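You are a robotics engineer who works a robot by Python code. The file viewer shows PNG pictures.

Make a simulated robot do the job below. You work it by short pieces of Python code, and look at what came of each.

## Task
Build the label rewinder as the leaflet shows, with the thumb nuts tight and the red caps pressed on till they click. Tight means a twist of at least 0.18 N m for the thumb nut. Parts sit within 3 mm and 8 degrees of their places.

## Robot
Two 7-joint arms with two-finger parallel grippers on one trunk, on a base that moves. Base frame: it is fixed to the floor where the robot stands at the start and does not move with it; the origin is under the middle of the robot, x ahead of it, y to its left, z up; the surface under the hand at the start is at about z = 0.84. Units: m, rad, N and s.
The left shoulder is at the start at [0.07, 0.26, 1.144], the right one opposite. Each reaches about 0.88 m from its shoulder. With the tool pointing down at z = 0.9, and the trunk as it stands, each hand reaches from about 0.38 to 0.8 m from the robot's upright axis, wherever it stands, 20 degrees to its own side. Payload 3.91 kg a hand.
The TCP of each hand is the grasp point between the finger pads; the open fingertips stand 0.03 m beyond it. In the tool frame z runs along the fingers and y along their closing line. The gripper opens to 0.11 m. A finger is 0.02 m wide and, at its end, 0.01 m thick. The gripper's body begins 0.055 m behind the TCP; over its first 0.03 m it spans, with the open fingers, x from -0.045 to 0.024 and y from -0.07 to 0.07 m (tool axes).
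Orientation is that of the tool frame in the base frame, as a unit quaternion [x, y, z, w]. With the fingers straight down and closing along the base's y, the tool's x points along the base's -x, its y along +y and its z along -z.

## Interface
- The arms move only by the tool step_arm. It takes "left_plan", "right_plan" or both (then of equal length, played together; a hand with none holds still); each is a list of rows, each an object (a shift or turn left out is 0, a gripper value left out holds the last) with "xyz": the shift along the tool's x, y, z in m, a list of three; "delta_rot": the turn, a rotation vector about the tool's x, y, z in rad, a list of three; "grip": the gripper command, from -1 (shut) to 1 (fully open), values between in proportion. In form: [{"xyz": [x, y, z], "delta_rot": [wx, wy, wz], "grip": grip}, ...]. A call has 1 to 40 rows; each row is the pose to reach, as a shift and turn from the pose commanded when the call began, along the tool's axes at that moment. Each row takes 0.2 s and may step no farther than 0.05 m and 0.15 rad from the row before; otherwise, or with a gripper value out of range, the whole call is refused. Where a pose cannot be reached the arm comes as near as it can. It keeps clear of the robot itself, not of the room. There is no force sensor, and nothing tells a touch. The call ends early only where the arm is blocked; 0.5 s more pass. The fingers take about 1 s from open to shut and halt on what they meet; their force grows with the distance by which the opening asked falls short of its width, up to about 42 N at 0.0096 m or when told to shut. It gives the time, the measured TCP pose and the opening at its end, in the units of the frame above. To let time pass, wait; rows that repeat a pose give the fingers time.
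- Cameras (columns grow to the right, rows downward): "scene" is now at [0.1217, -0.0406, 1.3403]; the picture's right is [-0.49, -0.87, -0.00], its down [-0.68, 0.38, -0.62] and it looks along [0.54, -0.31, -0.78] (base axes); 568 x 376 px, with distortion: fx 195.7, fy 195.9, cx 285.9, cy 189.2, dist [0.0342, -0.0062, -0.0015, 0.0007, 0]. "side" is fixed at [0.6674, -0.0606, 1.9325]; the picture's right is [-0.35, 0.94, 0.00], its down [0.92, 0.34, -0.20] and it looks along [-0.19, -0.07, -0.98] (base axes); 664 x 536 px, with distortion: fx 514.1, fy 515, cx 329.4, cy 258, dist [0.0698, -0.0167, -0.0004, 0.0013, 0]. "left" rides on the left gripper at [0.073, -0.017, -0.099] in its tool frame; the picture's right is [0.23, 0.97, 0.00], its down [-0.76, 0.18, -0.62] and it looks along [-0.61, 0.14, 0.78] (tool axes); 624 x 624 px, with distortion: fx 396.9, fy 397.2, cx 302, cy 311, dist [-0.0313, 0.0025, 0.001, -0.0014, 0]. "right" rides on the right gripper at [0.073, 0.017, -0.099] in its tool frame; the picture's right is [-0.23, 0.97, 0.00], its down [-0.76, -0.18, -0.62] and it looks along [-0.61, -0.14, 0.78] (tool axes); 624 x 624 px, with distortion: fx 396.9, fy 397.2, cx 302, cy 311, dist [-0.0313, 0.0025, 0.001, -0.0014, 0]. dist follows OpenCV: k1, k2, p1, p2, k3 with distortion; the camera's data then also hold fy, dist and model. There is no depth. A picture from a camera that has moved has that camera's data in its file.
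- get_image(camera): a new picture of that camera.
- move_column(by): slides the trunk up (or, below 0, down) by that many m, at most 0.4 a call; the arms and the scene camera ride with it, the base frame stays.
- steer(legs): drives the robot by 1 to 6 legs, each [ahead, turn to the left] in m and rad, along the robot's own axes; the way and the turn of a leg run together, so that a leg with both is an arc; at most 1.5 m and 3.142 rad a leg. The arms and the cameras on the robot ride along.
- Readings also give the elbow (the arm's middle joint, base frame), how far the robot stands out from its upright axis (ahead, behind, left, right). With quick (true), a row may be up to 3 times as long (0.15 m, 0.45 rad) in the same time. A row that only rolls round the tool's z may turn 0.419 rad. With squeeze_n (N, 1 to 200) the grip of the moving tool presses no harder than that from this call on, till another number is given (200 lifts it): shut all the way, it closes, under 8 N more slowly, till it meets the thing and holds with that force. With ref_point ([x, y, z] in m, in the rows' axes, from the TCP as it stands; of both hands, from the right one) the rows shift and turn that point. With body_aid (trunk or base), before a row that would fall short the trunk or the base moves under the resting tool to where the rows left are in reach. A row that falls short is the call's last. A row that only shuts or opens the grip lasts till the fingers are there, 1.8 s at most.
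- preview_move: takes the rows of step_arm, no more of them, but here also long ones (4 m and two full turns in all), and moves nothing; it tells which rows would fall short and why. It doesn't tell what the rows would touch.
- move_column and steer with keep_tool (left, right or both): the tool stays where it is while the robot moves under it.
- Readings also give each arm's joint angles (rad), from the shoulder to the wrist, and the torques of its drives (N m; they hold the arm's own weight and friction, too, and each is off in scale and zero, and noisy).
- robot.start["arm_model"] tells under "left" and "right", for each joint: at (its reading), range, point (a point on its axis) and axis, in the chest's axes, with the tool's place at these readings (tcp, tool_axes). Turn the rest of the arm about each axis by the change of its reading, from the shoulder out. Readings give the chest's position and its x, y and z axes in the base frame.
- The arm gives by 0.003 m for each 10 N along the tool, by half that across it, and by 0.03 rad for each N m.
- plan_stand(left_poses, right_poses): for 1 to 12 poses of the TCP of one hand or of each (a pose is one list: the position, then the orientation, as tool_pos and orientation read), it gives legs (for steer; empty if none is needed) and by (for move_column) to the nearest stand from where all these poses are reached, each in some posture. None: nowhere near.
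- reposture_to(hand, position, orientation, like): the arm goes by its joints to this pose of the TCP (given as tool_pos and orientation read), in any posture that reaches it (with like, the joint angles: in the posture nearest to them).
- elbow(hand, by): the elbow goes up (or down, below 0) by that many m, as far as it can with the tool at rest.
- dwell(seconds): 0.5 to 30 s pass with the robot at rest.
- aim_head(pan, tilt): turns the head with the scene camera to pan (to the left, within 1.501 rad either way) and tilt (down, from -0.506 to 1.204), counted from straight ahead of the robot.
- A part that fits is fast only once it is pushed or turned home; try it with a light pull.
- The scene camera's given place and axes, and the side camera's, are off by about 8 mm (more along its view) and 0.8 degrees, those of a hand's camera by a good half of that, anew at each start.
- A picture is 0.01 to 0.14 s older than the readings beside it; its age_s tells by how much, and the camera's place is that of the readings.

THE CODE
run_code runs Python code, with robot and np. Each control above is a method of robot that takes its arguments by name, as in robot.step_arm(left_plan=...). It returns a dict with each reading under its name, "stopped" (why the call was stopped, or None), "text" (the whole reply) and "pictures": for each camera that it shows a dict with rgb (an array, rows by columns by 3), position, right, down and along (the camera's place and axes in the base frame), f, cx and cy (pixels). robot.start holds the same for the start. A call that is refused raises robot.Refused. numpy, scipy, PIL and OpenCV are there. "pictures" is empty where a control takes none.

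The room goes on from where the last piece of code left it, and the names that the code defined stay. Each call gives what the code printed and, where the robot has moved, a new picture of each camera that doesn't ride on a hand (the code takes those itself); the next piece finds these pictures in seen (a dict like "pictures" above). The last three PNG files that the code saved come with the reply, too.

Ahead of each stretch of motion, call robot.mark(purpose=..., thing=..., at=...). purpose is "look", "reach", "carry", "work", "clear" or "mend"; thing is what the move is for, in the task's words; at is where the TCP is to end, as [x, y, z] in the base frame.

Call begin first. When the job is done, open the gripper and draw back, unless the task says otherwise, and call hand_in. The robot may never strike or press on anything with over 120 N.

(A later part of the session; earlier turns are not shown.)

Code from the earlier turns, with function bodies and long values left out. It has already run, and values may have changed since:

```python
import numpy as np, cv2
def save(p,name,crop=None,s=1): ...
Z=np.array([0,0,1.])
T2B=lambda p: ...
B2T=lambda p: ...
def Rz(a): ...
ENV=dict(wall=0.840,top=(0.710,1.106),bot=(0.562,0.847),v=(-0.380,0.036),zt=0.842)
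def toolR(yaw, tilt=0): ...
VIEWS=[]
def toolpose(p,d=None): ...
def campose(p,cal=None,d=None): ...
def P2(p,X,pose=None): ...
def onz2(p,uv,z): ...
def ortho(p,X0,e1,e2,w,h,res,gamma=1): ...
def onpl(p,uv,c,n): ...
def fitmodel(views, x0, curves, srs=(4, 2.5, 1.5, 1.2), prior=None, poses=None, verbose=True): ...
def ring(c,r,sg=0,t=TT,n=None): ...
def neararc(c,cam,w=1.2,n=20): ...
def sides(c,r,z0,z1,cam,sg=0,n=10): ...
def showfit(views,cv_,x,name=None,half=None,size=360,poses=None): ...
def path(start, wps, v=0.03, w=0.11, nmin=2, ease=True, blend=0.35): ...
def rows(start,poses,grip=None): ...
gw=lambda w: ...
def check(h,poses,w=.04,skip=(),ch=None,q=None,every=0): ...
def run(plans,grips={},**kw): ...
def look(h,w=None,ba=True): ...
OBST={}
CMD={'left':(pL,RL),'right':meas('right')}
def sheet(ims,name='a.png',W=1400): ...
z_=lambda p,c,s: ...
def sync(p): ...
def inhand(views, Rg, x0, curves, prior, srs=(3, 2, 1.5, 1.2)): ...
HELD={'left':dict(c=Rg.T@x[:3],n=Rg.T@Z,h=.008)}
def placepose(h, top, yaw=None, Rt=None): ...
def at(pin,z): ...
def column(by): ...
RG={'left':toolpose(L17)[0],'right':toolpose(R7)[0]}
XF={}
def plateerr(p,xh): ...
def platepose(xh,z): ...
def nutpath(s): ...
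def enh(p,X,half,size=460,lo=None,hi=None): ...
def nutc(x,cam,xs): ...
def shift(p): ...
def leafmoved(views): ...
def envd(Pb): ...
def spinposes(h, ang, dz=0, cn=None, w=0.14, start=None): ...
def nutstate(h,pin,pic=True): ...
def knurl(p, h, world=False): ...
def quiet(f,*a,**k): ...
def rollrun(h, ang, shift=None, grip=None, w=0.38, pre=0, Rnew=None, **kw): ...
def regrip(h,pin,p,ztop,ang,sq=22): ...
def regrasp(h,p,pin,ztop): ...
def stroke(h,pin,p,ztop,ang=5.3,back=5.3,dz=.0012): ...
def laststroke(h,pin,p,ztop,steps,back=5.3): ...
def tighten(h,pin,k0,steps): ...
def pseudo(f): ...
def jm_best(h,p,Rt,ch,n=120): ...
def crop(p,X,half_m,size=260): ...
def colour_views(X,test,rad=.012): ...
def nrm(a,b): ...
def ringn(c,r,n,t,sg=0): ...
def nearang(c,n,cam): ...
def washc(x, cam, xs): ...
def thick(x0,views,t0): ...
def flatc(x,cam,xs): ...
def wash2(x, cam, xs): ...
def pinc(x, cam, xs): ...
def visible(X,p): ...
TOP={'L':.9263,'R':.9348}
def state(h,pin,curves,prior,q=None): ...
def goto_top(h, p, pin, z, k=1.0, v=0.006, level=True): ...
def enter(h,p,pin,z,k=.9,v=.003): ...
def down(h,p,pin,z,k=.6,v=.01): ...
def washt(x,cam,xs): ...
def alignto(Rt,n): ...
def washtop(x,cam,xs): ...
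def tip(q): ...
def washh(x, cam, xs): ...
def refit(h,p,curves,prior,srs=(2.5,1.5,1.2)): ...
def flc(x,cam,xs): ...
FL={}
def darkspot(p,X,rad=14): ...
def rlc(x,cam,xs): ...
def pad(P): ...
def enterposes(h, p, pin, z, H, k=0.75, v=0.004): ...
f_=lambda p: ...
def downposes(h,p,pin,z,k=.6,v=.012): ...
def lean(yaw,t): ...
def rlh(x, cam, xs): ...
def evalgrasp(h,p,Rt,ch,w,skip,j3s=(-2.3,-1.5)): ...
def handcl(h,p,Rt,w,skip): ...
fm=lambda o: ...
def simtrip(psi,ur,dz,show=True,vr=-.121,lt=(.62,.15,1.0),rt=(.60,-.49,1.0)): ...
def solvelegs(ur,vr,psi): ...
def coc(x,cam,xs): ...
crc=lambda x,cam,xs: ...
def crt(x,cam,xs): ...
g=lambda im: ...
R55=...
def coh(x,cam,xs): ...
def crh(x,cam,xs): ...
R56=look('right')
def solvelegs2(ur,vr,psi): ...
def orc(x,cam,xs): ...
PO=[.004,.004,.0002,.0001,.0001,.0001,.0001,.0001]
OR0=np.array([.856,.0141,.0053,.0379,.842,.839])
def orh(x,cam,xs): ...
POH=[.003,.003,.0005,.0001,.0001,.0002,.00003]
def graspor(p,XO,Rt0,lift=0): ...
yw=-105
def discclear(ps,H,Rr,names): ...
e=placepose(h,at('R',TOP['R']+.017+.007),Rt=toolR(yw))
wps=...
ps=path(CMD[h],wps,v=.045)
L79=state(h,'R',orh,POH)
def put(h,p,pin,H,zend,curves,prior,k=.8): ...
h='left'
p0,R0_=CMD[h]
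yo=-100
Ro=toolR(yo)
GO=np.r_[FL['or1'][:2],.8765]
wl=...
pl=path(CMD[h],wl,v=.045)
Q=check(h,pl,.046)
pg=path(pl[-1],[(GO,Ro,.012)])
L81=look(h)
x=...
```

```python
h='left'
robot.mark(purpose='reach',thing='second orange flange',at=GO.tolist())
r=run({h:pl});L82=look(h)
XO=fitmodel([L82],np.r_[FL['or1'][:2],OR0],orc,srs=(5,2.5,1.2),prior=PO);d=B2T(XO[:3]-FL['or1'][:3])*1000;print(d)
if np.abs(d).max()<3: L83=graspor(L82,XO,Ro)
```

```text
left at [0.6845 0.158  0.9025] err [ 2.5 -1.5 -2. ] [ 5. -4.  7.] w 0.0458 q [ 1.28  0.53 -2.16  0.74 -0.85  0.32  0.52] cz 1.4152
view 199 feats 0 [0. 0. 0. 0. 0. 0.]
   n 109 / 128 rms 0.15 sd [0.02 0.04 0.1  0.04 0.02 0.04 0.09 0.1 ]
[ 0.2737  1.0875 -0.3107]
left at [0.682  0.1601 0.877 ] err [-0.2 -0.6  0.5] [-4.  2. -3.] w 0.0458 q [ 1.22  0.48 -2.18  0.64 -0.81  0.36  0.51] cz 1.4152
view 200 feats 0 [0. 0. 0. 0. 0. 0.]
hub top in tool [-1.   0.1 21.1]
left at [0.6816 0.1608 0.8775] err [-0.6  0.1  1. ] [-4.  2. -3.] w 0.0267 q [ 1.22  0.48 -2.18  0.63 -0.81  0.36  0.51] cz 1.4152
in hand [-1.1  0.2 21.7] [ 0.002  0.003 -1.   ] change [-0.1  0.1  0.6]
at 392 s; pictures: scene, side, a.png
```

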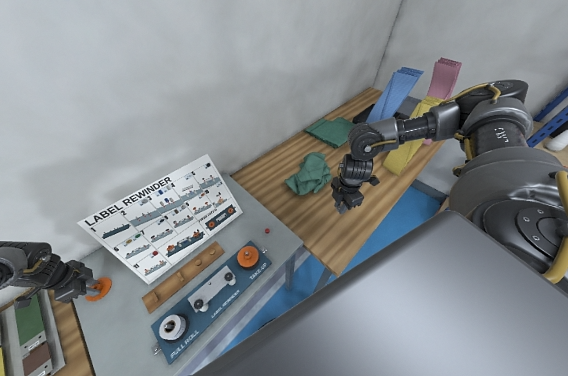

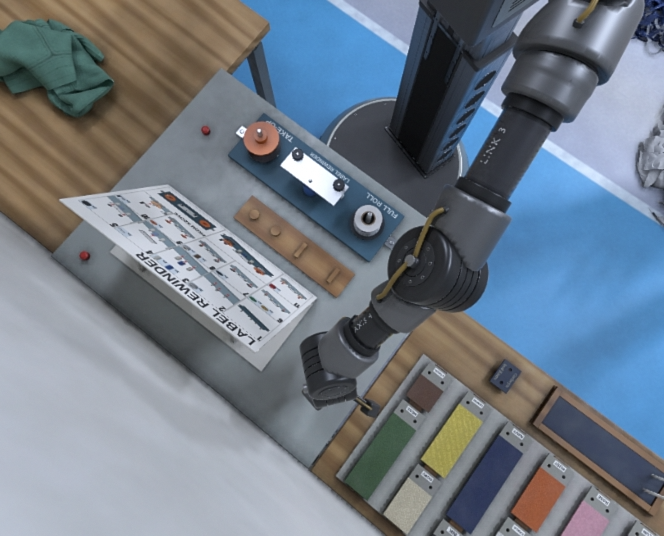

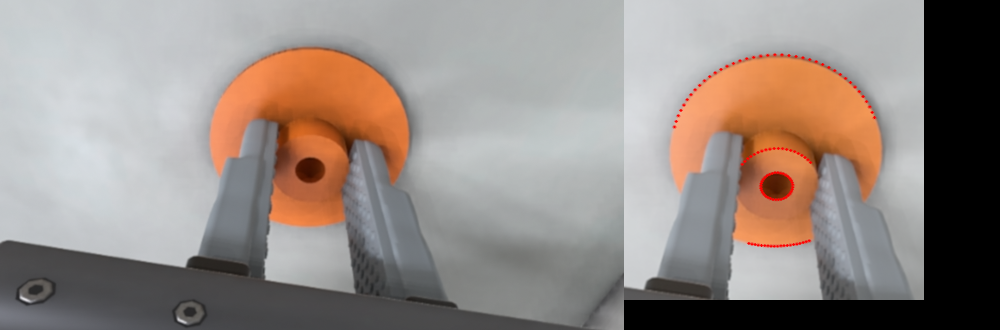

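```python
tt=np.array(ENV['top']);bb=np.array(ENV['bot']);ee=(tt-bb)/np.linalg.norm(tt-bb)
e_up=T2B([ee[0],0,ee[1]]);e_r=T2B([0,-1,0]);X0=T2B([bb[0]+.0034,-.174,bb[1]])+e_up*.065
ims=[ortho(p,X0,e_r,-e_up,.43,.13,.00035) for p in (VIEWS[7],VIEWS[16])]
X1=T2B([bb[0]+.0034,-.30,bb[1]])+e_up*.045
ims+=[ortho(p,X1,e_r,-e_up,.18,.09,.0003) for p in (VIEWS[168],VIEWS[136])]
sheet(ims,W=1230)
R57=look('right');save(R57,'b.png',(170,110,390,330),4)
```

```text
view 202 feats 0 [0. 0. 0. 0. 0. 0.]
at 392 s; pictures: a.png, b.png
```

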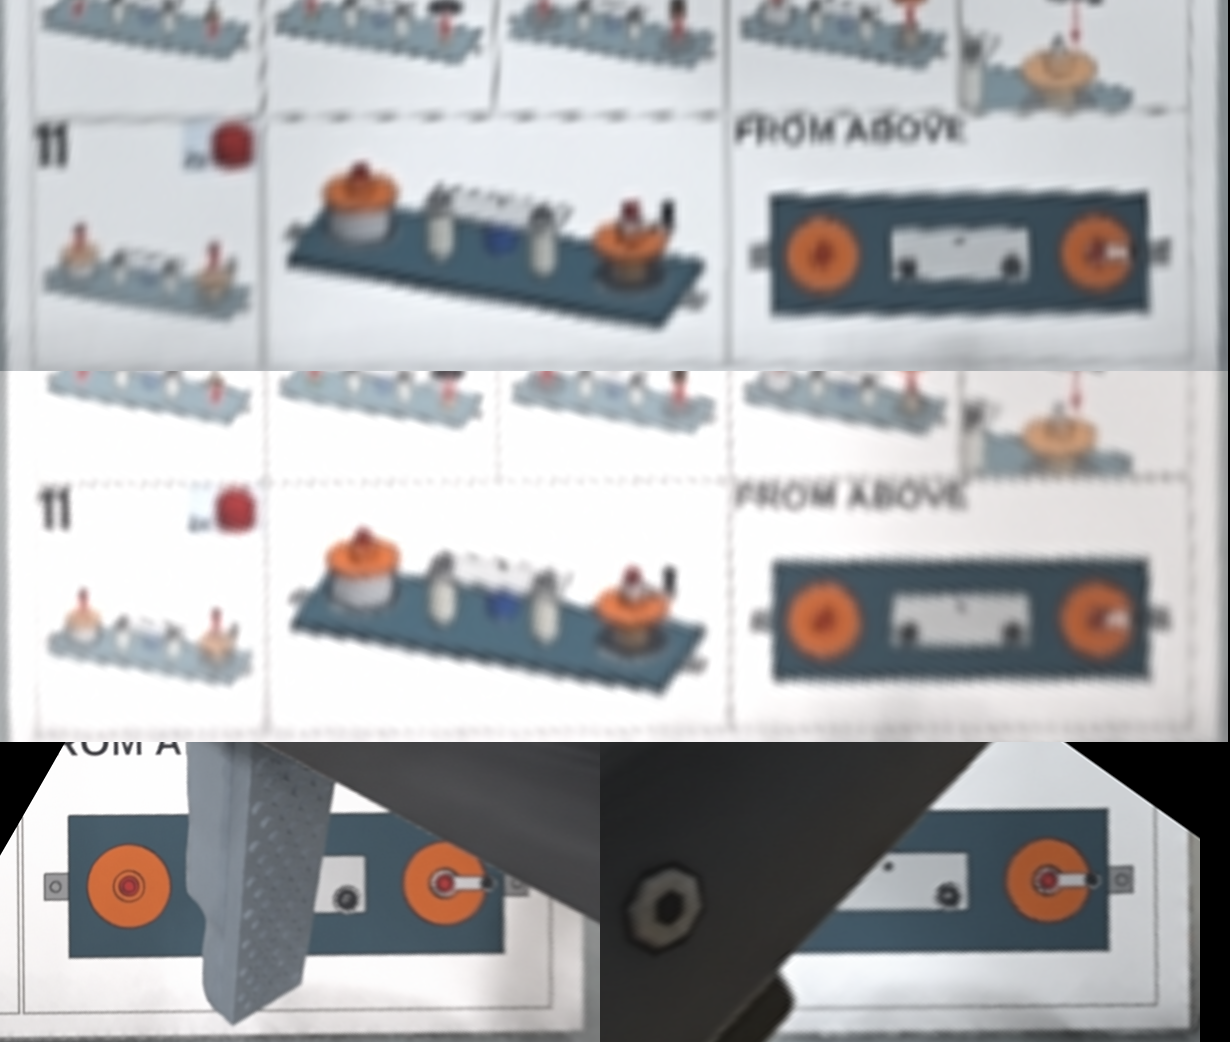

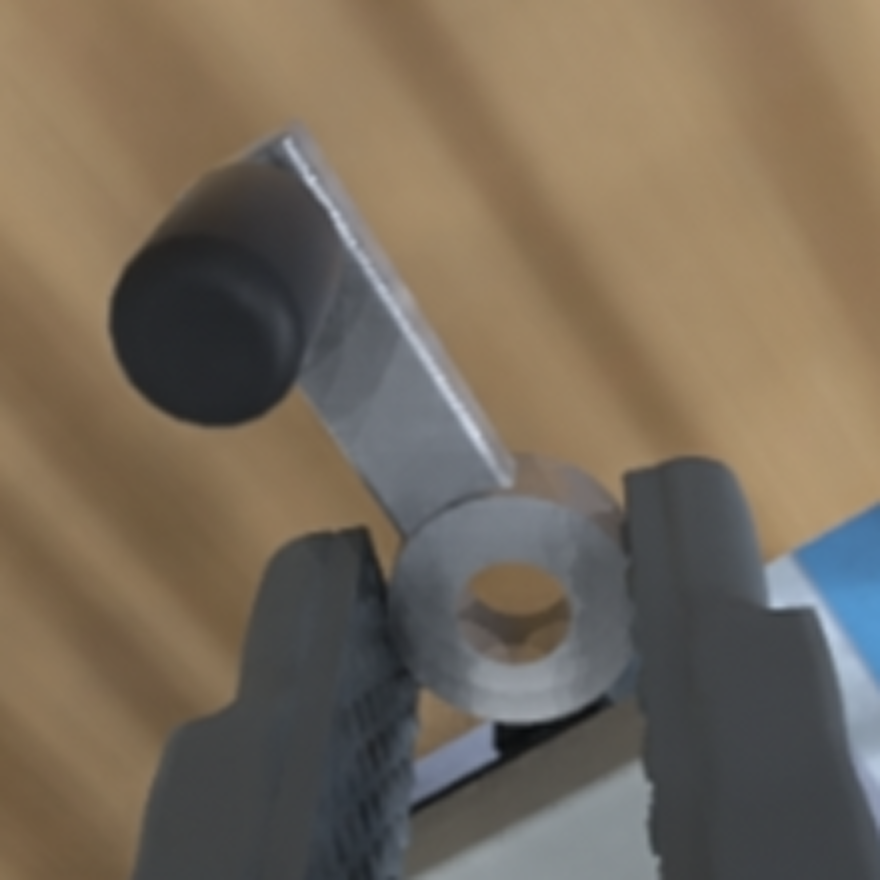

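```python
h='right'
def crh2(x,cam,xs):
    n=nrm(x[3]*100,x[4]*100);a=nearang(xs[:3],nrm(xs[3]*100,xs[4]*100),cam);s=np.linspace(-1,1,20)
    return [ringn(x[:3],x[6],n,np.linspace(0,6.28,40,endpoint=False),0),ringn(x[:3],x[5],n,a+s*1.2,0),ringn(x[:3],x[5],n,a+np.pi+s*1.2,0),ringn(x[:3]-n*x[7],x[6],n,a+np.pi+s*.8,0)]
for vs in ([R55],[R56],[R57],[R55,R56,R57]):
    x=np.r_[XF[h][:7],.0105]
    for i in range(2):x,im=quiet(inhand,vs,RG[h],x,crh2,[.004,.004,.002,.001,.001,.00001,.0002,.002],srs=(2,1.5,1.2))
    c=RG[h].T@x[:3];n=RG[h].T@nrm(x[3]*100,x[4]*100);print((c*1000).round(1),n.round(3),x[6:],'bottom',((c-n*x[7])*1000).round(1))
XF[h]=x;HELD[h]=dict(c=c,n=n);HCR=x[7];PCR2=[.003,.003,.0003,.0002,.0002,.00001,.0001,.0002]
Rt,t=toolpose(R57);cw=t+Rt@(c-n*.0015);nw=Rt@n
A_=[onpl(R57,uv,cw,nw) for uv in ((296.6,230.1),(241.6,144.1))];da=Rt.T@(A_[1]-A_[0]);print(np.linalg.norm(da),np.degrees(np.arctan2(da[1],da[0])));da/=np.linalg.norm(da)
B_=[onpl(R57,uv,cw,nw) for uv in ((270.1,243.4),(244.6,207.1))];db=Rt.T@(B_[1]-B_[0]);print(np.degrees(np.arctan2(db[1],db[0])))
def crankR():
    Rt=placepose('right',at('R',.93),Rt=toolR(70))[1];d=B2T(Rt@da);return Rz(-np.pi/2-np.arctan2(d[1],d[0]))@Rt
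Rc_=crankR();print(B2T(Rc_@da),B2T(Rc_@n),B2T(Rc_[:,1]));save(im,'a.png')
e=placepose(h,at('R',TOP['R']+HCR+.008),Rt=Rc_);p0,R0_=CMD[h]
pr=path(CMD[h],[(T2B([.345,-.36,1.005]),Rc_),(e[0]+T2B([-.004,-.015,.012]),e[1],.025),(*e,.015)],v=.035);Q=check(h,pr,.024,skip=('pinR',));check(h,path(pr[-1],[(e[0]-Z*.028,e[1],.01)]),.04,q=Q[-1],skip=('pinR',))
h='left';OBST.pop('or1');OBST.pop('or1h');p0,R0_=CMD[h];e=placepose(h,at('L',TOP['L']+.017+.007),Rt=toolR(-100))
pl=path(CMD[h],[(p0+Z*.04+T2B([-.012,-.003,0]),R0_,.025),(T2B([.55,.12,.985]),toolR(-100)),(e[0]+T2B([.025,.012,.014]),e[1],.035),(*e,.015)],v=.045);Q=check(h,pl,.028,skip=('pinL',));print(discclear(pl,.017,.038,('pinL','nutC','rollL')));check(h,path(pl[-1],[(e[0]-Z*.036,e[1],.01)]),.046,q=Q[-1],skip=('pinL',));
```

```text
[ 0.4 -0.1 24. ] [ 0.048 -0.03  -0.998] [0.0053 0.01  ] bottom [-0.1  0.2 33.9]
[-0.1 -0.2 25. ] [ 0.06  -0.025 -0.998] [0.0054 0.0099] bottom [-0.7  0.  34.9]
[-0.4 -0.3 25.6] [ 0.079 -0.021 -0.997] [0.0054 0.0104] bottom [-1.3 -0.1 36. ]
[-0.1 -0.2 24.9] [ 0.063 -0.026 -0.998] [0.0054 0.0101] bottom [-0.7  0.1 35. ]
0.03432700932799969 -17.997209764042932
-18.510220925056824
[-0.     -1.     -0.0001] [ 0.     -0.0001  1.    ] [-0.951   0.3083 -0.0258]
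right 15 rows; ikerr 0.1 jm 0.14(j5) hand [420. 201. 204.] arm [406. 292. 301. 376. 160. 131.] {'orRh': 31, 'orR': 45} low 0.9466 q [ 1.35  0.04 -1.92  1.7  -1.31 -0.28  1.71]
right 5 rows; ikerr 0.0 jm 0.16(j5) hand [420. 182. 183.] arm [403. 277. 286. 370. 132. 127.] {'orRh': 7, 'orR': 16} low 0.9184 q [ 1.3   0.03 -1.95  1.63 -1.27 -0.31  1.66]
left 14 rows; ikerr 0.0 jm 0.30(j5) hand [119.  67. 142.] arm [125.  76. 146. 269.  71. 168.] {'rollL': 43, 'hubL': 64} low 0.8558 q [ 1.34  0.59 -2.06  2.21 -1.17 -0.52  1.67]
{'pinL': 7, 'nutC': 41, 'rollL': 35}
left 6 rows; ikerr 0.0 jm 0.31(j5) hand [422. 172. 181.] arm [331. 259. 264. 288. 121. 175.] {'rollL': 7, 'hubL': 30} low 0.9059 q [ 1.25  0.59 -2.07  2.11 -1.1  -0.56  1.56]
at 392 s; pictures: a.png
```

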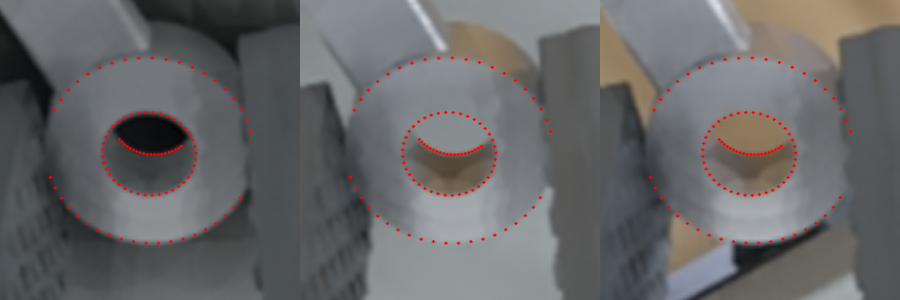

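```python
h='right';c=np.array([.00015,-.00015,.0245]);n=np.array([.055,-.028,-1.]);n/=np.linalg.norm(n);HELD[h]=dict(c=c,n=n);XF[h][:3]=RG[h]@c;nn=B2T(RG[h]@n);XF[h][3:5]=nn[:2]/nn[2]/100;HCR=XF[h][7]=.010
Rc_=crankR();e=placepose(h,at('R',TOP['R']+HCR+.008),Rt=Rc_)
pr=path(CMD[h],[(T2B([.345,-.36,1.005]),Rc_),(e[0]+T2B([-.004,-.015,.012]),e[1],.025),(*e,.015)],v=.037)
robot.mark(purpose='carry',thing='second orange flange',at=at('L',.937).tolist())
r=run(pad({'left':pl,'right':pr}));h='left';L84=state(h,'L',orh,POH)
if np.linalg.norm(L84['off'])<.0022: L85=put(h,L84,'L',.017,.898+.017+.0002,orh,POH,k=.75)
```

```text
left at [0.3754 0.0193 0.9714] err [-1.1 -1.7 -0.6] [-2. -2. -3.] w 0.0267 q [ 1.34  0.58 -2.06  2.22 -1.17 -0.52  1.68] cz 1.4143
right at [ 0.3791 -0.2679  0.9758] err [ 2.3  0.6 -1.4] [ 3. -1.  1.] w 0.0228 q [ 1.41  0.01 -2.01  1.71 -1.22 -0.24  1.74] cz 1.4143
view 203 feats 4 [ 0.1  0.   0.  -0.   0.3  0.1]
top z 0.9499 off [-0.94 -1.08] axis [-3.  2.] slip [ 0.1 -0.  -0.2] tq [15.66, 1.27, 5.01, 4.74]
left at [0.377  0.0225 0.9601] err [ 0.9  1.7 -0.4] [ 1. -1. -1.] w 0.0267 q [ 1.31  0.59 -2.06  2.18 -1.14 -0.54  1.64] cz 1.4143
view 204 feats 5 [-0.1  0.1  0.1 -0.1 -0.5  0.3]
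top z 0.9382 off [0.2  0.59] axis [-1.  4.] slip [ 0.1 -0.  -0.2] tq [16.57, 1.48, 4.63, 4.42]
   depth on pin mm 5.1
left at [0.3764 0.0202 0.9366] err [-0.  -1.1 -0.3] [0. 2. 1.] w 0.0267 q [ 1.26  0.59 -2.07  2.11 -1.1  -0.56  1.56] cz 1.4143
view 205 feats 6 [-0.   0.  -0.3 -0.   0.3 -0.2]
top z 0.9152 off [0.41 0.28] axis [-2.  1.] slip [ 0.2 -0.1 -0.5] tq [16.4, 2.51, 4.64, 4.55]
at 398 s; pictures: scene, side, a.png
```

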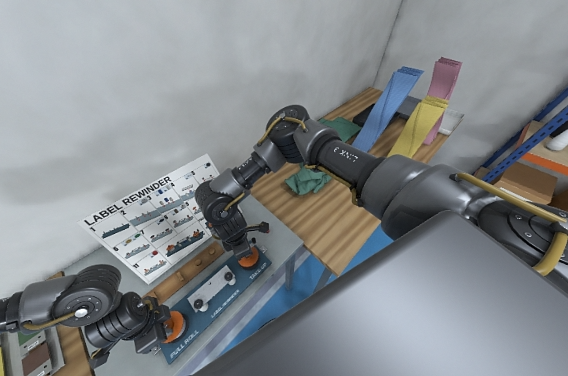

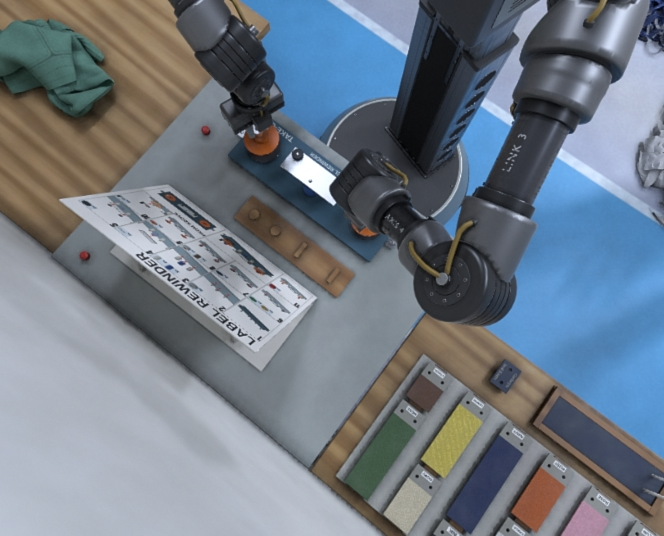

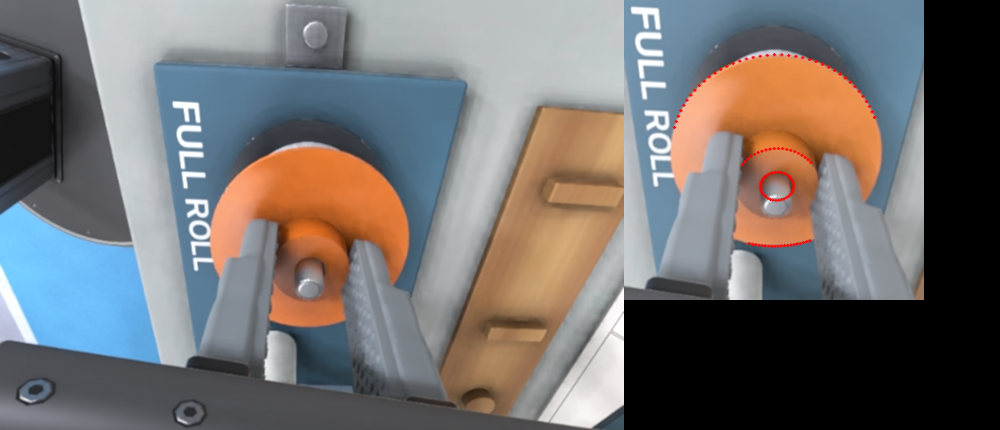

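```python
h='left';OBST['orL']=(*B2T(at('L',0))[:2],.038,.901);OBST['orLh']=(*B2T(at('L',0))[:2],.0142,.915);p0,R0_=CMD[h]
pl=path(CMD[h],[(p0+Z*.04,R0_,.025),(T2B([.42,.10,1.0]),R0_),(T2B([.45,.19,1.02]),R0_)],v=.045);check(h,pl,.046)
robot.mark(purpose='clear',thing='second orange flange',at=pl[-1][0].tolist())
run({h:[CMD[h]]},{h:gw(.046)})
L86=look(h);x=fitmodel([L86],np.r_[at('L',.915),0,0,.0053,.0379],lambda x,cam,xs:orh(x,cam,xs)[1:],srs=(3,1.5,1.2),prior=[.0003,.0003,.004,.0001,.0001,.0002,.00003]);print('hub top',B2T(x[:3]),x[3:5]*100)
r=run({h:pl})
h='right';R58=state(h,'R',crh2,PCR2);Rt,t=toolpose(R58);print('arm',B2T(Rt@da))
sheet([R58['rgb'][:430],R58['im']],W=1000)
```

```text
left 8 rows; ikerr 0.1 jm 0.29(j4) hand [349. 176. 186.] arm [330. 265. 270. 291. 131. 177.] {'orLh': 9, 'orL': 15} low 0.9161 q [ 1.51  1.16 -2.05  2.13 -1.12 -0.3   1.02]
left at [0.3768 0.0201 0.9364] err [ 0.3 -1.2 -0.5] [-2.  5.  1.] w 0.0461 q [ 1.26  0.59 -2.07  2.11 -1.1  -0.57  1.57] cz 1.4143
view 206 feats 5 [ 0.  -0.1  0.   0.7  0.1 -0.2]
   n 76 / 80 rms 0.16 sd [0.04 0.07 0.14 0.03 0.01 0.2  0.03]
hub top [0.3768 0.0203 0.9156] [ 0.0002 -0.0007]
left at [0.4499 0.1903 1.02  ] err [-0.1  0.3  0. ] [-2.  2.  1.] w 0.0461 q [ 1.52  1.16 -2.05  2.14 -1.12 -0.3   1.02] cz 1.4144
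view 207 feats 34 [-0.  -0.2  0.4  0.1  0.   0.8]
top z 0.9521 off [3.03 0.87] axis [-3.  1.] slip [0. 0. 0.] tq [24.19, -0.68, 7.95, 1.4]
arm [-0.0022 -1.     -0.0064]
at 401 s; pictures: scene, side, a.png
```

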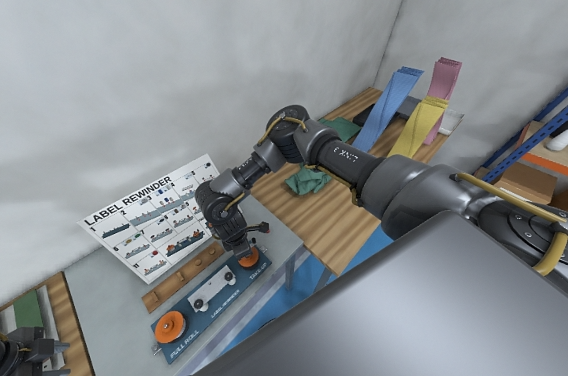

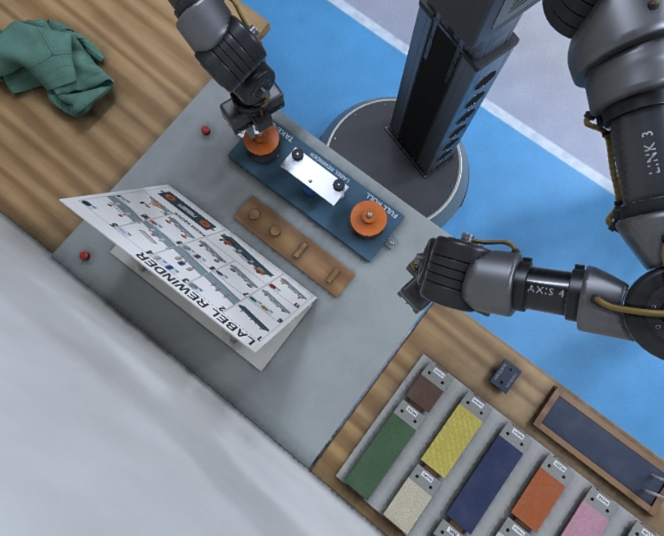

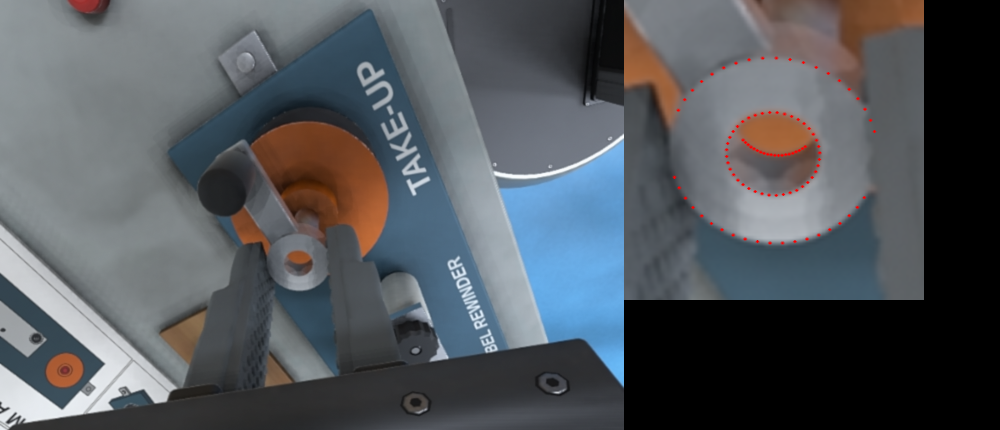

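```python
h='right'
robot.mark(purpose='carry',thing='crank',at=at('R',.9505).tolist())
goto_top(h,R58,'R',TOP['R']+HCR+.0018,k=.85,v=.005);R59=state(h,'R',crh2,PCR2);sheet([R59['rgb'][:430],R59['im']],W=1000)
```

```text
right at [ 0.3782 -0.2684  0.9708] err [ 1.  -0.1 -0.2] [ 3. -1. -1.] w 0.0228 q [ 1.4   0.02 -2.01  1.72 -1.21 -0.26  1.74] cz 1.4144
view 208 feats 33 [-0.4 -0.  -0.1 -0.7 -0.4 -0.1]
top z 0.9471 off [-0.28 -0.03] axis [-3.  0.] slip [ 0.  0. -0.] tq [23.41, -0.06, 8.0, 1.13]
at 402 s; pictures: scene, side, a.png
```

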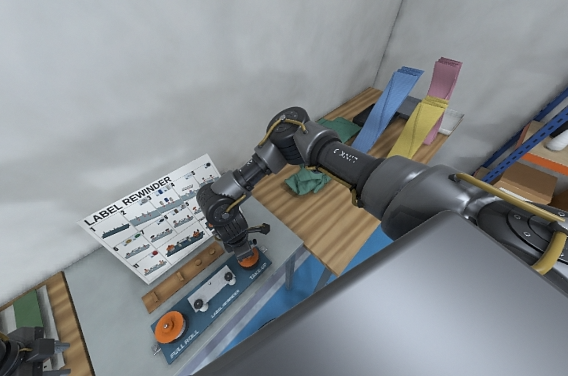

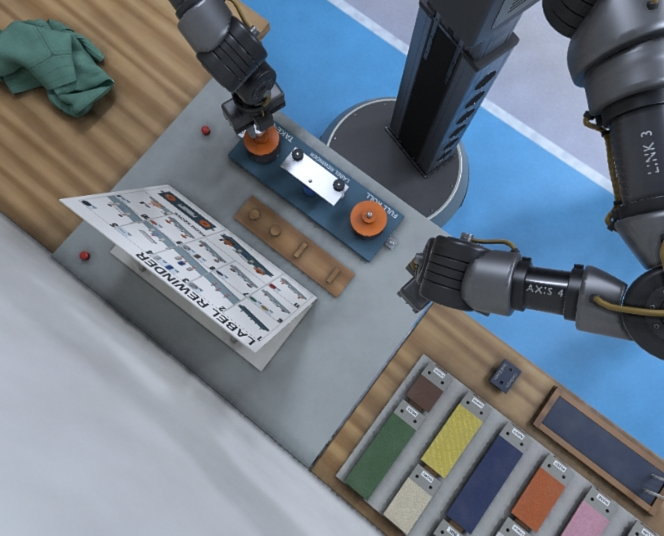

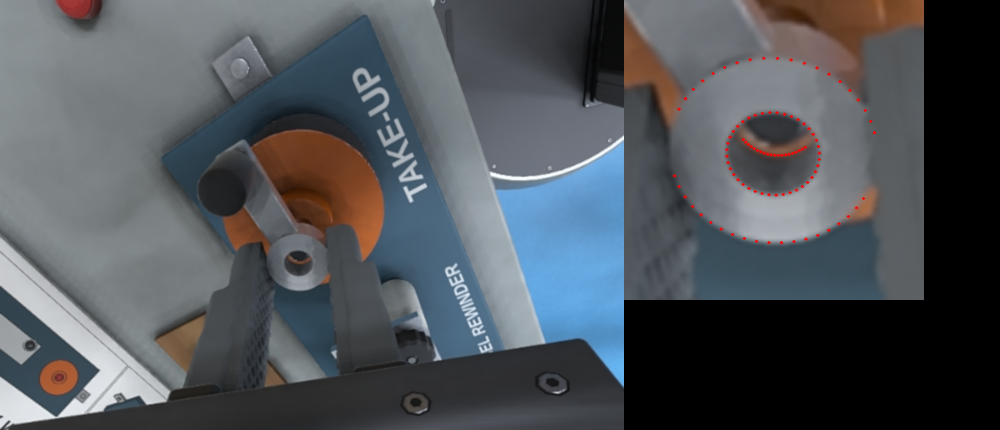

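```python
h='right';R60=put(h,R59,'R',HCR,.9157+HCR+.0002,crh2,PCR2,k=.4);Rt,t=toolpose(R60);print('arm',B2T(Rt@da))
```

```text
right at [ 0.3776 -0.268   0.9644] err [ 1.   0.5 -0.3] [-0. -0. -1.] w 0.0228 q [ 1.38  0.01 -2.02  1.7  -1.2  -0.26  1.72] cz 1.4144
view 209 feats 28 [ 0.3  0.4 -0.1 -0.4 -0.   0.1]
top z 0.9401 off [0.52 0.57] axis [-3.  1.] slip [ 0.  0. -0.] tq [23.16, -1.13, 8.2, 1.37]
   depth on pin mm 4.7
right at [ 0.3759 -0.2678  0.9501] err [-1.   0.4 -0.2] [-5.  3. -1.] w 0.0228 q [ 1.36  0.01 -2.05  1.66 -1.17 -0.27  1.7 ] cz 1.4137
view 210 feats 25 [-0.2 -0.3  1.8 -0.1 -0.6  0.1]
top z 0.9260 off [-0.11 -0.29] axis [1. 1.] slip [ 0.1  0.  -0.1] tq [23.45, 0.23, 6.44, 1.54]
arm [-0.0029 -1.     -0.0064]
at 404 s; pictures: scene, side, a.png
```

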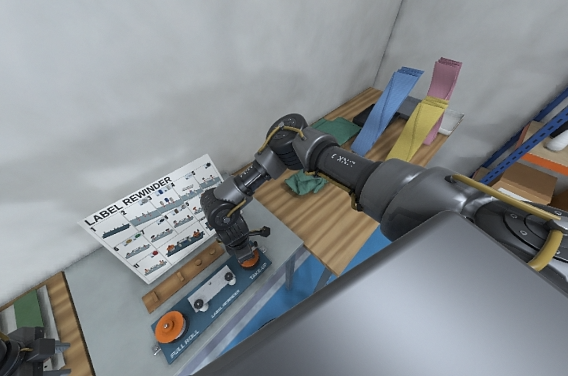

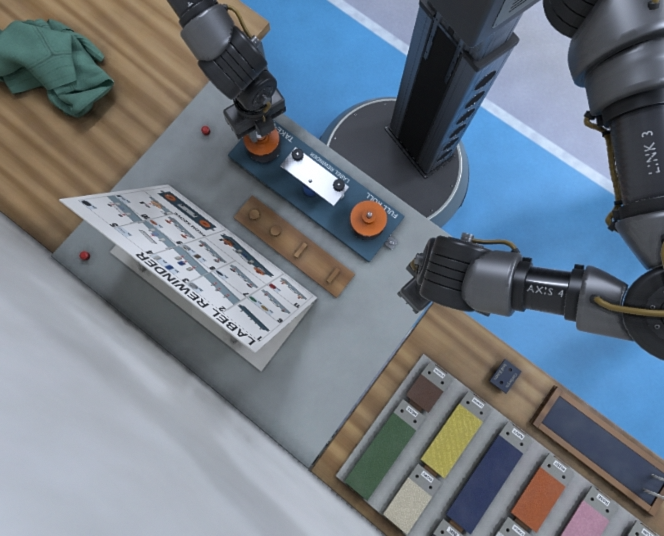

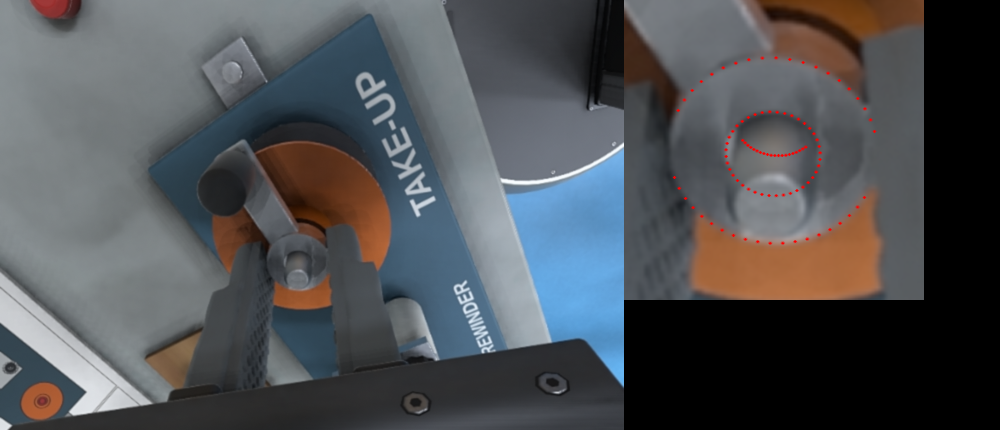

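```python
ims=[]
for nm,uv in (('red1',(.427,-.397)),('red2',(.804,-.415))):
    X=T2B([*uv,.848]);vs=colour_views(X,lambda c:(c[:,0]>1.6*c[:,1]),.004);vs=[p for p in vs if np.linalg.norm(campose(p)[1]-X)<.34];print(nm,[p['id'] for p in vs]);globals()['vs'+nm]=vs
    ims+=[crop(p,X,.02,210)[0] for p in vs[-12:]]
tt=np.array(ENV['top']);X1=T2B([bb[0]+.0034,-.02,bb[1]])+e_up*.055
sheet(ims,W=1260);save(ortho(VIEWS[135],X1,e_r,-e_up,.10,.09,.00012),'b.png')
```

```text
red1 [44, 55, 64, 73, 90, 155, 157, 159, 168, 169, 186]
red2 [35, 87, 177]
at 404 s; pictures: a.png, b.png
```

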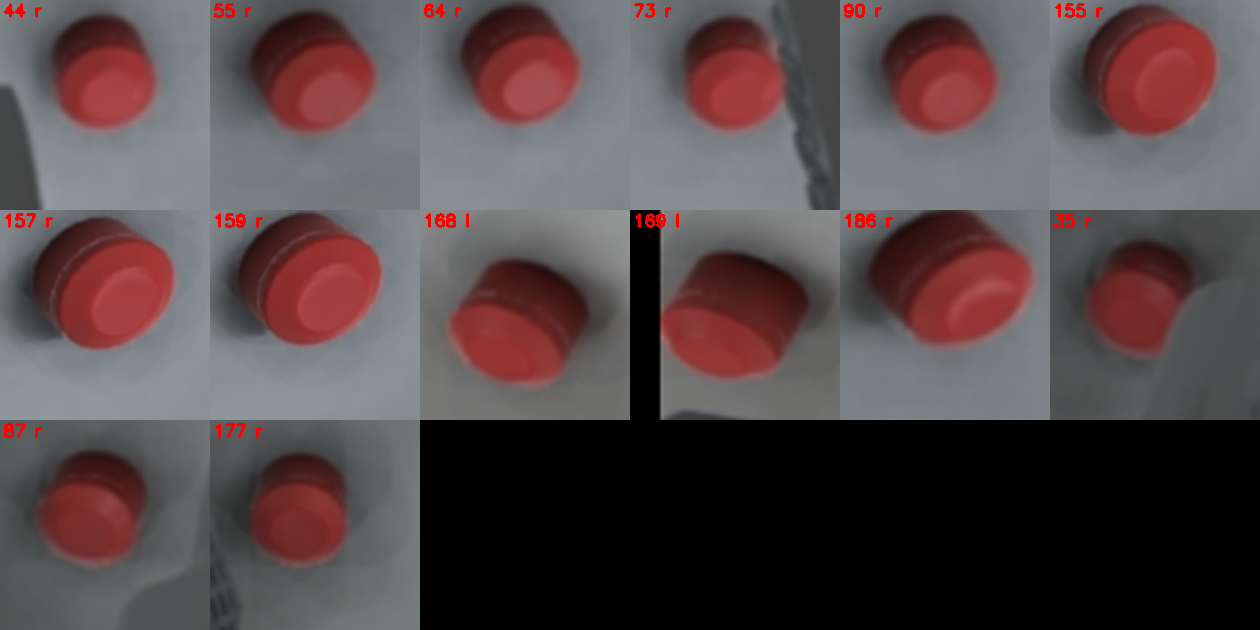

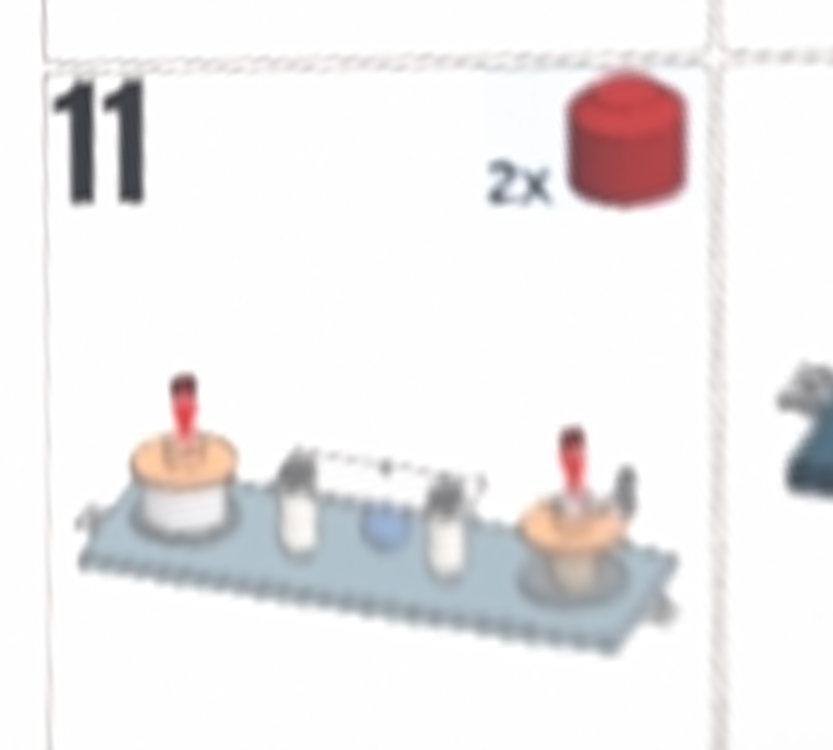

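```python
def cpc(x,cam,xs):
    c=x[:3];return [ring(c,x[3],0,neararc(xs,cam,1.3)+np.pi),ring(c,x[3],0,neararc(xs,cam,1.1)),ring(np.array([x[0],x[1],x[4]]),x[3],0,neararc(xs,cam,1.1))]+sides(c,x[3],x[4]+.002,x[2]-.002,cam,0,6)
def redspot(p,X):
    uv=P2(p,X);im=p['rgbf'];yy,xx=np.mgrid[:624,:624];m=(np.hypot(xx-uv[0],yy-uv[1])<45)&(im[...,0]>1.7*im[...,1]);return np.array([xx[m].mean(),yy[m].mean()])
CP={};ims=[]
for nm,uv,ids in (('red1',(.427,-.397),(55,90,157,168,186)),('red2',(.804,-.415),(87,177,175,186))):
    vs=[VIEWS[i] for i in ids];X=np.mean([onz2(p,redspot(p,T2B([*uv,.846])),.846) for p in vs],0);x=np.r_[X[:2],.852,.009,.839]
    for i in range(2):x=fitmodel(vs,x,cpc,prior=[.004]*3+[.001,.0003])
    CP[nm]=x;print(nm,B2T(x[:3]),x[3:]);ims.append(showfit(vs,cpc,x,size=240))
sheet(ims,W=1200)
```

```text
n 320 / 360 rms 0.30 sd [0.03 0.03 0.04 0.02 0.05]
   n 320 / 360 rms 0.30 sd [0.03 0.03 0.04 0.02 0.05]
red1 [ 0.4266 -0.4022  0.8512] [0.0085 0.8394]
   n 206 / 288 rms 0.23 sd [0.08 0.05 0.12 0.03 0.14]
   n 206 / 288 rms 0.23 sd [0.08 0.05 0.12 0.03 0.14]
red2 [ 0.8063 -0.4174  0.8505] [0.0084 0.8386]
at 404 s; pictures: a.png
```

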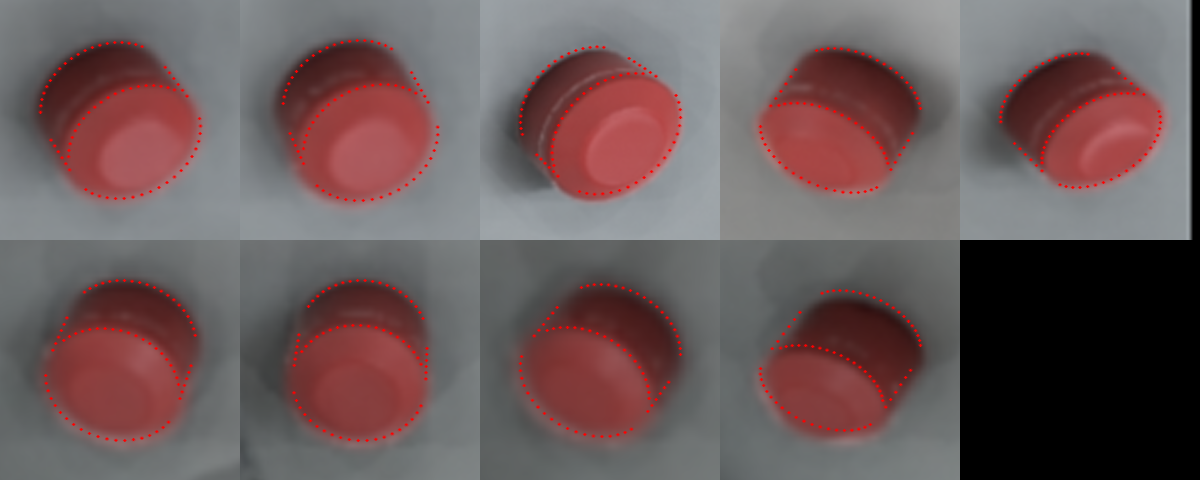

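```python
h='right';ru,rv_=B2T(at('R',0))[:2];OBST['crankR']=(ru,rv_,.012,.926);OBST['handle']=(ru,rv_-.04,.008,.958);OBST['red1']=(.4266,-.4022,.0085,.854)
p0,R0_=CMD[h];GC=np.r_[CP['red1'][:2],.8722];Rq=toolR(85)
pr=path(CMD[h],[(p0+Z*.048,R0_,.025),(T2B([.415,-.34,1.0]),toolR(80),.035),(GC+Z*.075+T2B([-.002,.006,0]),Rq),(GC+Z*.028,Rq,.025)],v=.04);Q=check(h,pr,.036);check(h,path(pr[-1],[(GC,Rq,.012)]),.034,q=Q[-1],skip=('red1',))
robot.mark(purpose='clear',thing='crank',at=(p0+Z*.048).tolist())
run({h:[CMD[h]]},{h:gw(.036)})
R61=look(h);Rt,t=toolpose(R61)
A_=[onz2(R61,uv,.9245) for uv in ((296.6,230.1),(241.6,144.1))]
x=fitmodel([R61],np.r_[at('R',.926),0,0,.012,.0053],lambda x,cam,xs:crh(x,cam,xs)[1:],srs=(2,1.5,1.2),prior=[.0003,.0003,.004,.0003,.0003,.00002,.0002]);print('crank top',B2T(x[:3]),x[3:5]*100)
robot.mark(purpose='reach',thing='red cap',at=GC.tolist())
r=run({h:pr},{h:gw(.036)});R62=look(h)
PCP=[.004,.004,.0002,.0001,.0002];XP=fitmodel([R62],np.r_[CP['red1'][:2],.851,.0085,.839],cpc,srs=(5,2.5,1.2),prior=PCP);print(B2T(XP[:3]-CP['red1'][:3])*1000)
sheet([z_(R60,(170,110,390,330),1.8),z_(R61,(170,110,390,330),1.8),showfit([R62],cpc,XP,size=330)],W=1200)
```

```text
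right 11 rows; ikerr 0.0 jm 0.25(j5) hand [373. 122. 147.] arm [364. 203. 220. 374.  85. 130.] {'crankR': 6, 'handle': 10} low 0.8702 q [ 1.33  0.26 -2.13  1.42 -0.92 -0.14  1.  ]
right 5 rows; ikerr 0.0 jm 0.41(j3) hand [373. 115. 136.] arm [364. 189. 207. 407.  57. 143.] {'handle': 50, 'orR': 61} low 0.8422 q [ 1.28  0.23 -2.15  1.34 -0.88 -0.14  0.95]
right at [ 0.3762 -0.2701  0.9501] err [-0.7 -1.9 -0.2] [-5.  3. -1.] w 0.0362 q [ 1.36  0.01 -2.05  1.66 -1.17 -0.27  1.7 ] cz 1.4137
view 211 feats 24 [-0.1 -0.2  0.7  0.3 -0.4  0.1]
   n 40 / 40 rms 0.12 sd [0.18 0.14 0.42 0.1  0.1  0.02 0.2 ]
crank top [ 0.377  -0.2705  0.9263] [-0.0111 -0.1088]
right at [ 0.4272 -0.4029  0.9   ] err [ 0.6 -0.7 -0.2] [-5.  4. -1.] w 0.0362 q [ 1.33  0.25 -2.13  1.41 -0.93 -0.13  0.99] cz 1.4139
view 212 feats 0 [0. 0. 0. 0. 0. 0.]
   n 71 / 72 rms 0.15 sd [0.05 0.07 0.15 0.03 0.16]
[ 0.6501 -0.0289 -0.0008]
at 408 s; pictures: scene, side, a.png
```

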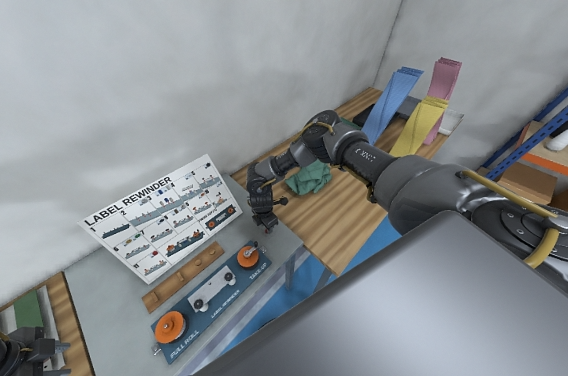

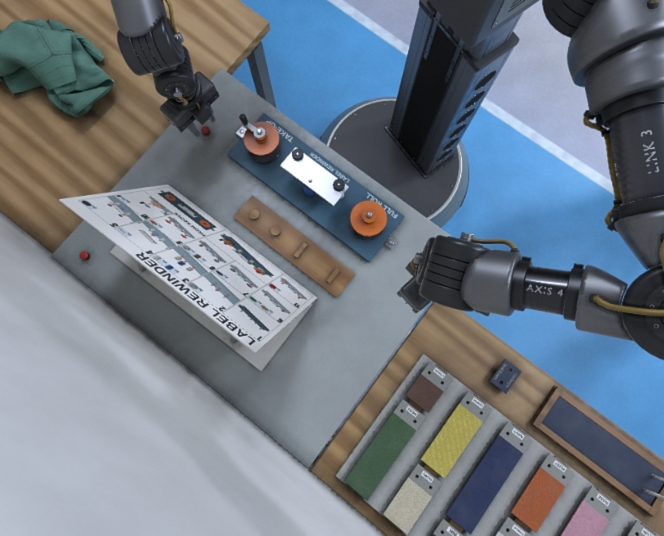

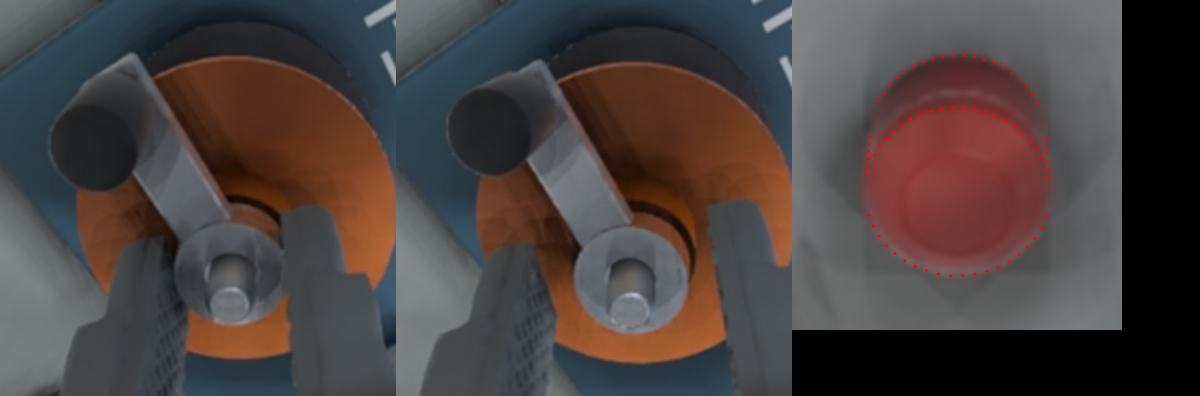

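```python
h='right'
def cph(x,cam,xs):
    n=nrm(x[3]*100,x[4]*100);a=nearang(xs[:3],nrm(xs[3]*100,xs[4]*100),cam);s=np.linspace(-1,1,20)
    return [ringn(x[:3],x[5],n,a+s*1.0,0),ringn(x[:3],x[5],n,a+np.pi+s*1.0,0),ringn(x[:3]-n*.012,x[5],n,a+s*.9,0)]
PCH=[.003,.003,.0004,.0001,.0001,.0001]
sync(R62);GC=np.r_[XP[:2],.8722]
r=run({h:path(CMD[h],[(GC,Rq,.01)])});R63=look(h);Rt,t=toolpose(R63)
x=quiet(fitmodel,[R63],XP,cpc,srs=(5,2.5,1.2),prior=PCP);d=(x[:3]-t)@Rt;print('rim in tool',(d*1000).round(1))
if abs(d[0])<.002 and .018<d[2]<.0235:
    r=run({h:[CMD[h]]},{h:-1},squeeze_n=40);R64=look(h,ba=False);Rt,t2=toolpose(R64);RG[h]=Rt;XF[h]=np.r_[Rt@(d*[1,0,1]),0,0,.0085];HELD[h]=dict(c=d*[1,0,1],n=Rt.T@Z)
    im=refit(h,R64,cph,PCH,srs=(3,2,1.2));sheet([z_(R64,(220,170,380,330),3),im],W=1000)
```

```text
right at [ 0.4253 -0.4031  0.8722] err [-2.  -0.8  0. ] [-1. -3. -1.] w 0.0362 q [ 1.27  0.24 -2.15  1.34 -0.88 -0.14  0.94] cz 1.4139
view 213 feats 0 [0. 0. 0. 0. 0. 0.]
rim in tool [-0.9 -1.  21.2]
right at [ 0.4254 -0.403   0.872 ] err [-1.9 -0.8 -0.2] [ 2. -6.  3.] w 0.0168 q [ 1.27  0.24 -2.14  1.34 -0.88 -0.14  0.95] cz 1.4139
in hand [-0.5  0.  20.4] [-0.021 -0.004 -1.   ] change [ 0.3  0.  -0.7]
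at 410 s; pictures: scene, side, a.png
```

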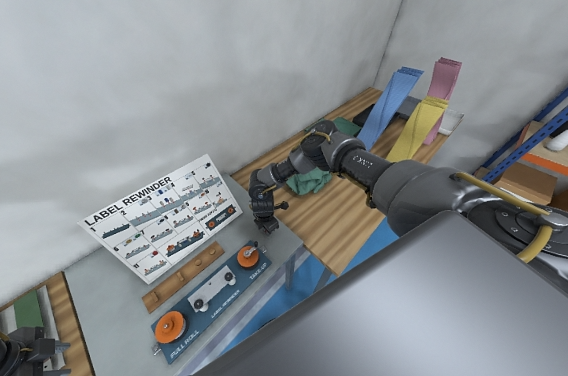

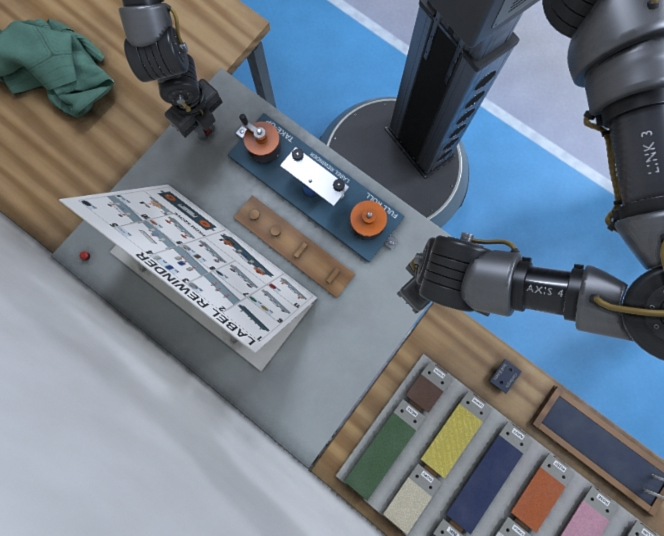

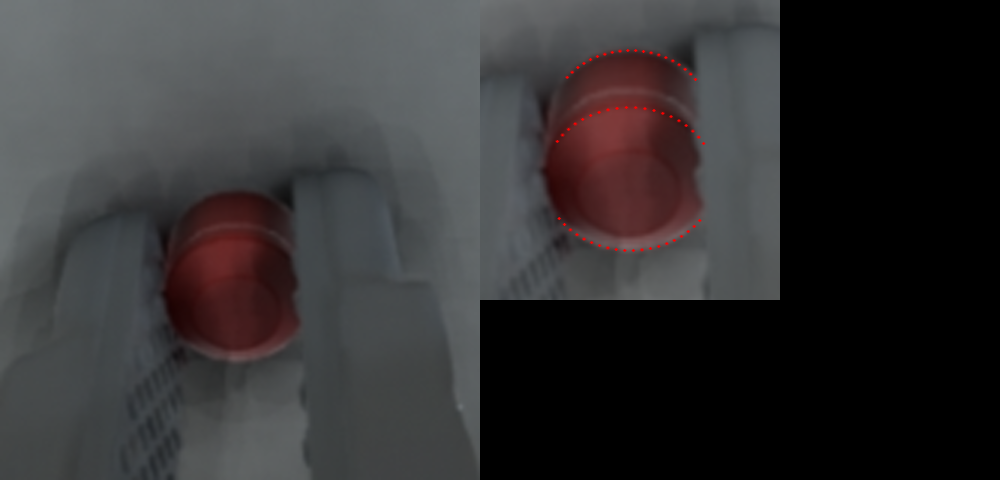

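```python
h='right';Rt,t=toolpose(R64);HELD[h]=dict(c=np.array([-.00065,0,.0209]),n=Rt.T@Z);XF[h]=np.r_[RG[h]@HELD[h]['c'],0,0,.0085];PCH=[.003,.003,.002,.00002,.00002,.00003];OBST.pop('red1')
p0,R0_=CMD[h];e=placepose(h,at('R',TOP['R']+.012+.006),Rt=toolR(88))
pr=path(CMD[h],[(p0+Z*.06+T2B([.004,.005,0]),R0_,.03),(T2B([.43,-.33,.995]),R0_),(e[0]+T2B([.016,-.006,.02]),e[1],.03),(*e,.012)],v=.04);Q=check(h,pr,.017,skip=('pinR',));print(discclear(pr,.012,.0085,('pinR','handle','orR')))
check(h,path(pr[-1],[(e[0]-Z*.015,e[1],.01)]),.03,q=Q[-1],skip=('pinR',))
robot.mark(purpose='carry',thing='red cap',at=(e[0]-Z*.015).tolist())
r=run({h:pr});R65=state(h,'R',cph,PCH);sheet([R65['rgb'][:430],R65['im']],W=1000)
```

```text
right 11 rows; ikerr 0.1 jm 0.32(j5) hand [369. 125. 145.] arm [360. 193. 211. 386.  68. 136.] {'handle': 7, 'crankR': 18} low 0.8534 q [ 1.41  0.06 -2.02  1.74 -1.14 -0.23  1.42]
{'pinR': 6, 'orR': 39, 'handle': 16}
right 2 rows; ikerr 0.0 jm 0.34(j5) hand [424. 191. 192.] arm [407. 282. 288. 382. 144. 134.] {'crankR': 4, 'orRh': 13} low 0.9286 q [ 1.38  0.06 -2.04  1.7  -1.12 -0.25  1.39]
right at [ 0.3759 -0.2715  0.9741] err [-1.1 -0.7  0.4] [-0. -1.  3.] w 0.0168 q [ 1.42  0.07 -2.03  1.75 -1.13 -0.23  1.43] cz 1.4137
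view 215 feats 33 [ 0.4  0.3  0.2 -0.1  0.2  0.5]
top z 0.9539 off [-0.94 -0.62] axis [-1. -1.] slip [ 2.1  0.4 -3.8] tq [23.68, -0.28, 8.13, 1.46]
at 412 s; pictures: scene, side, a.png
```

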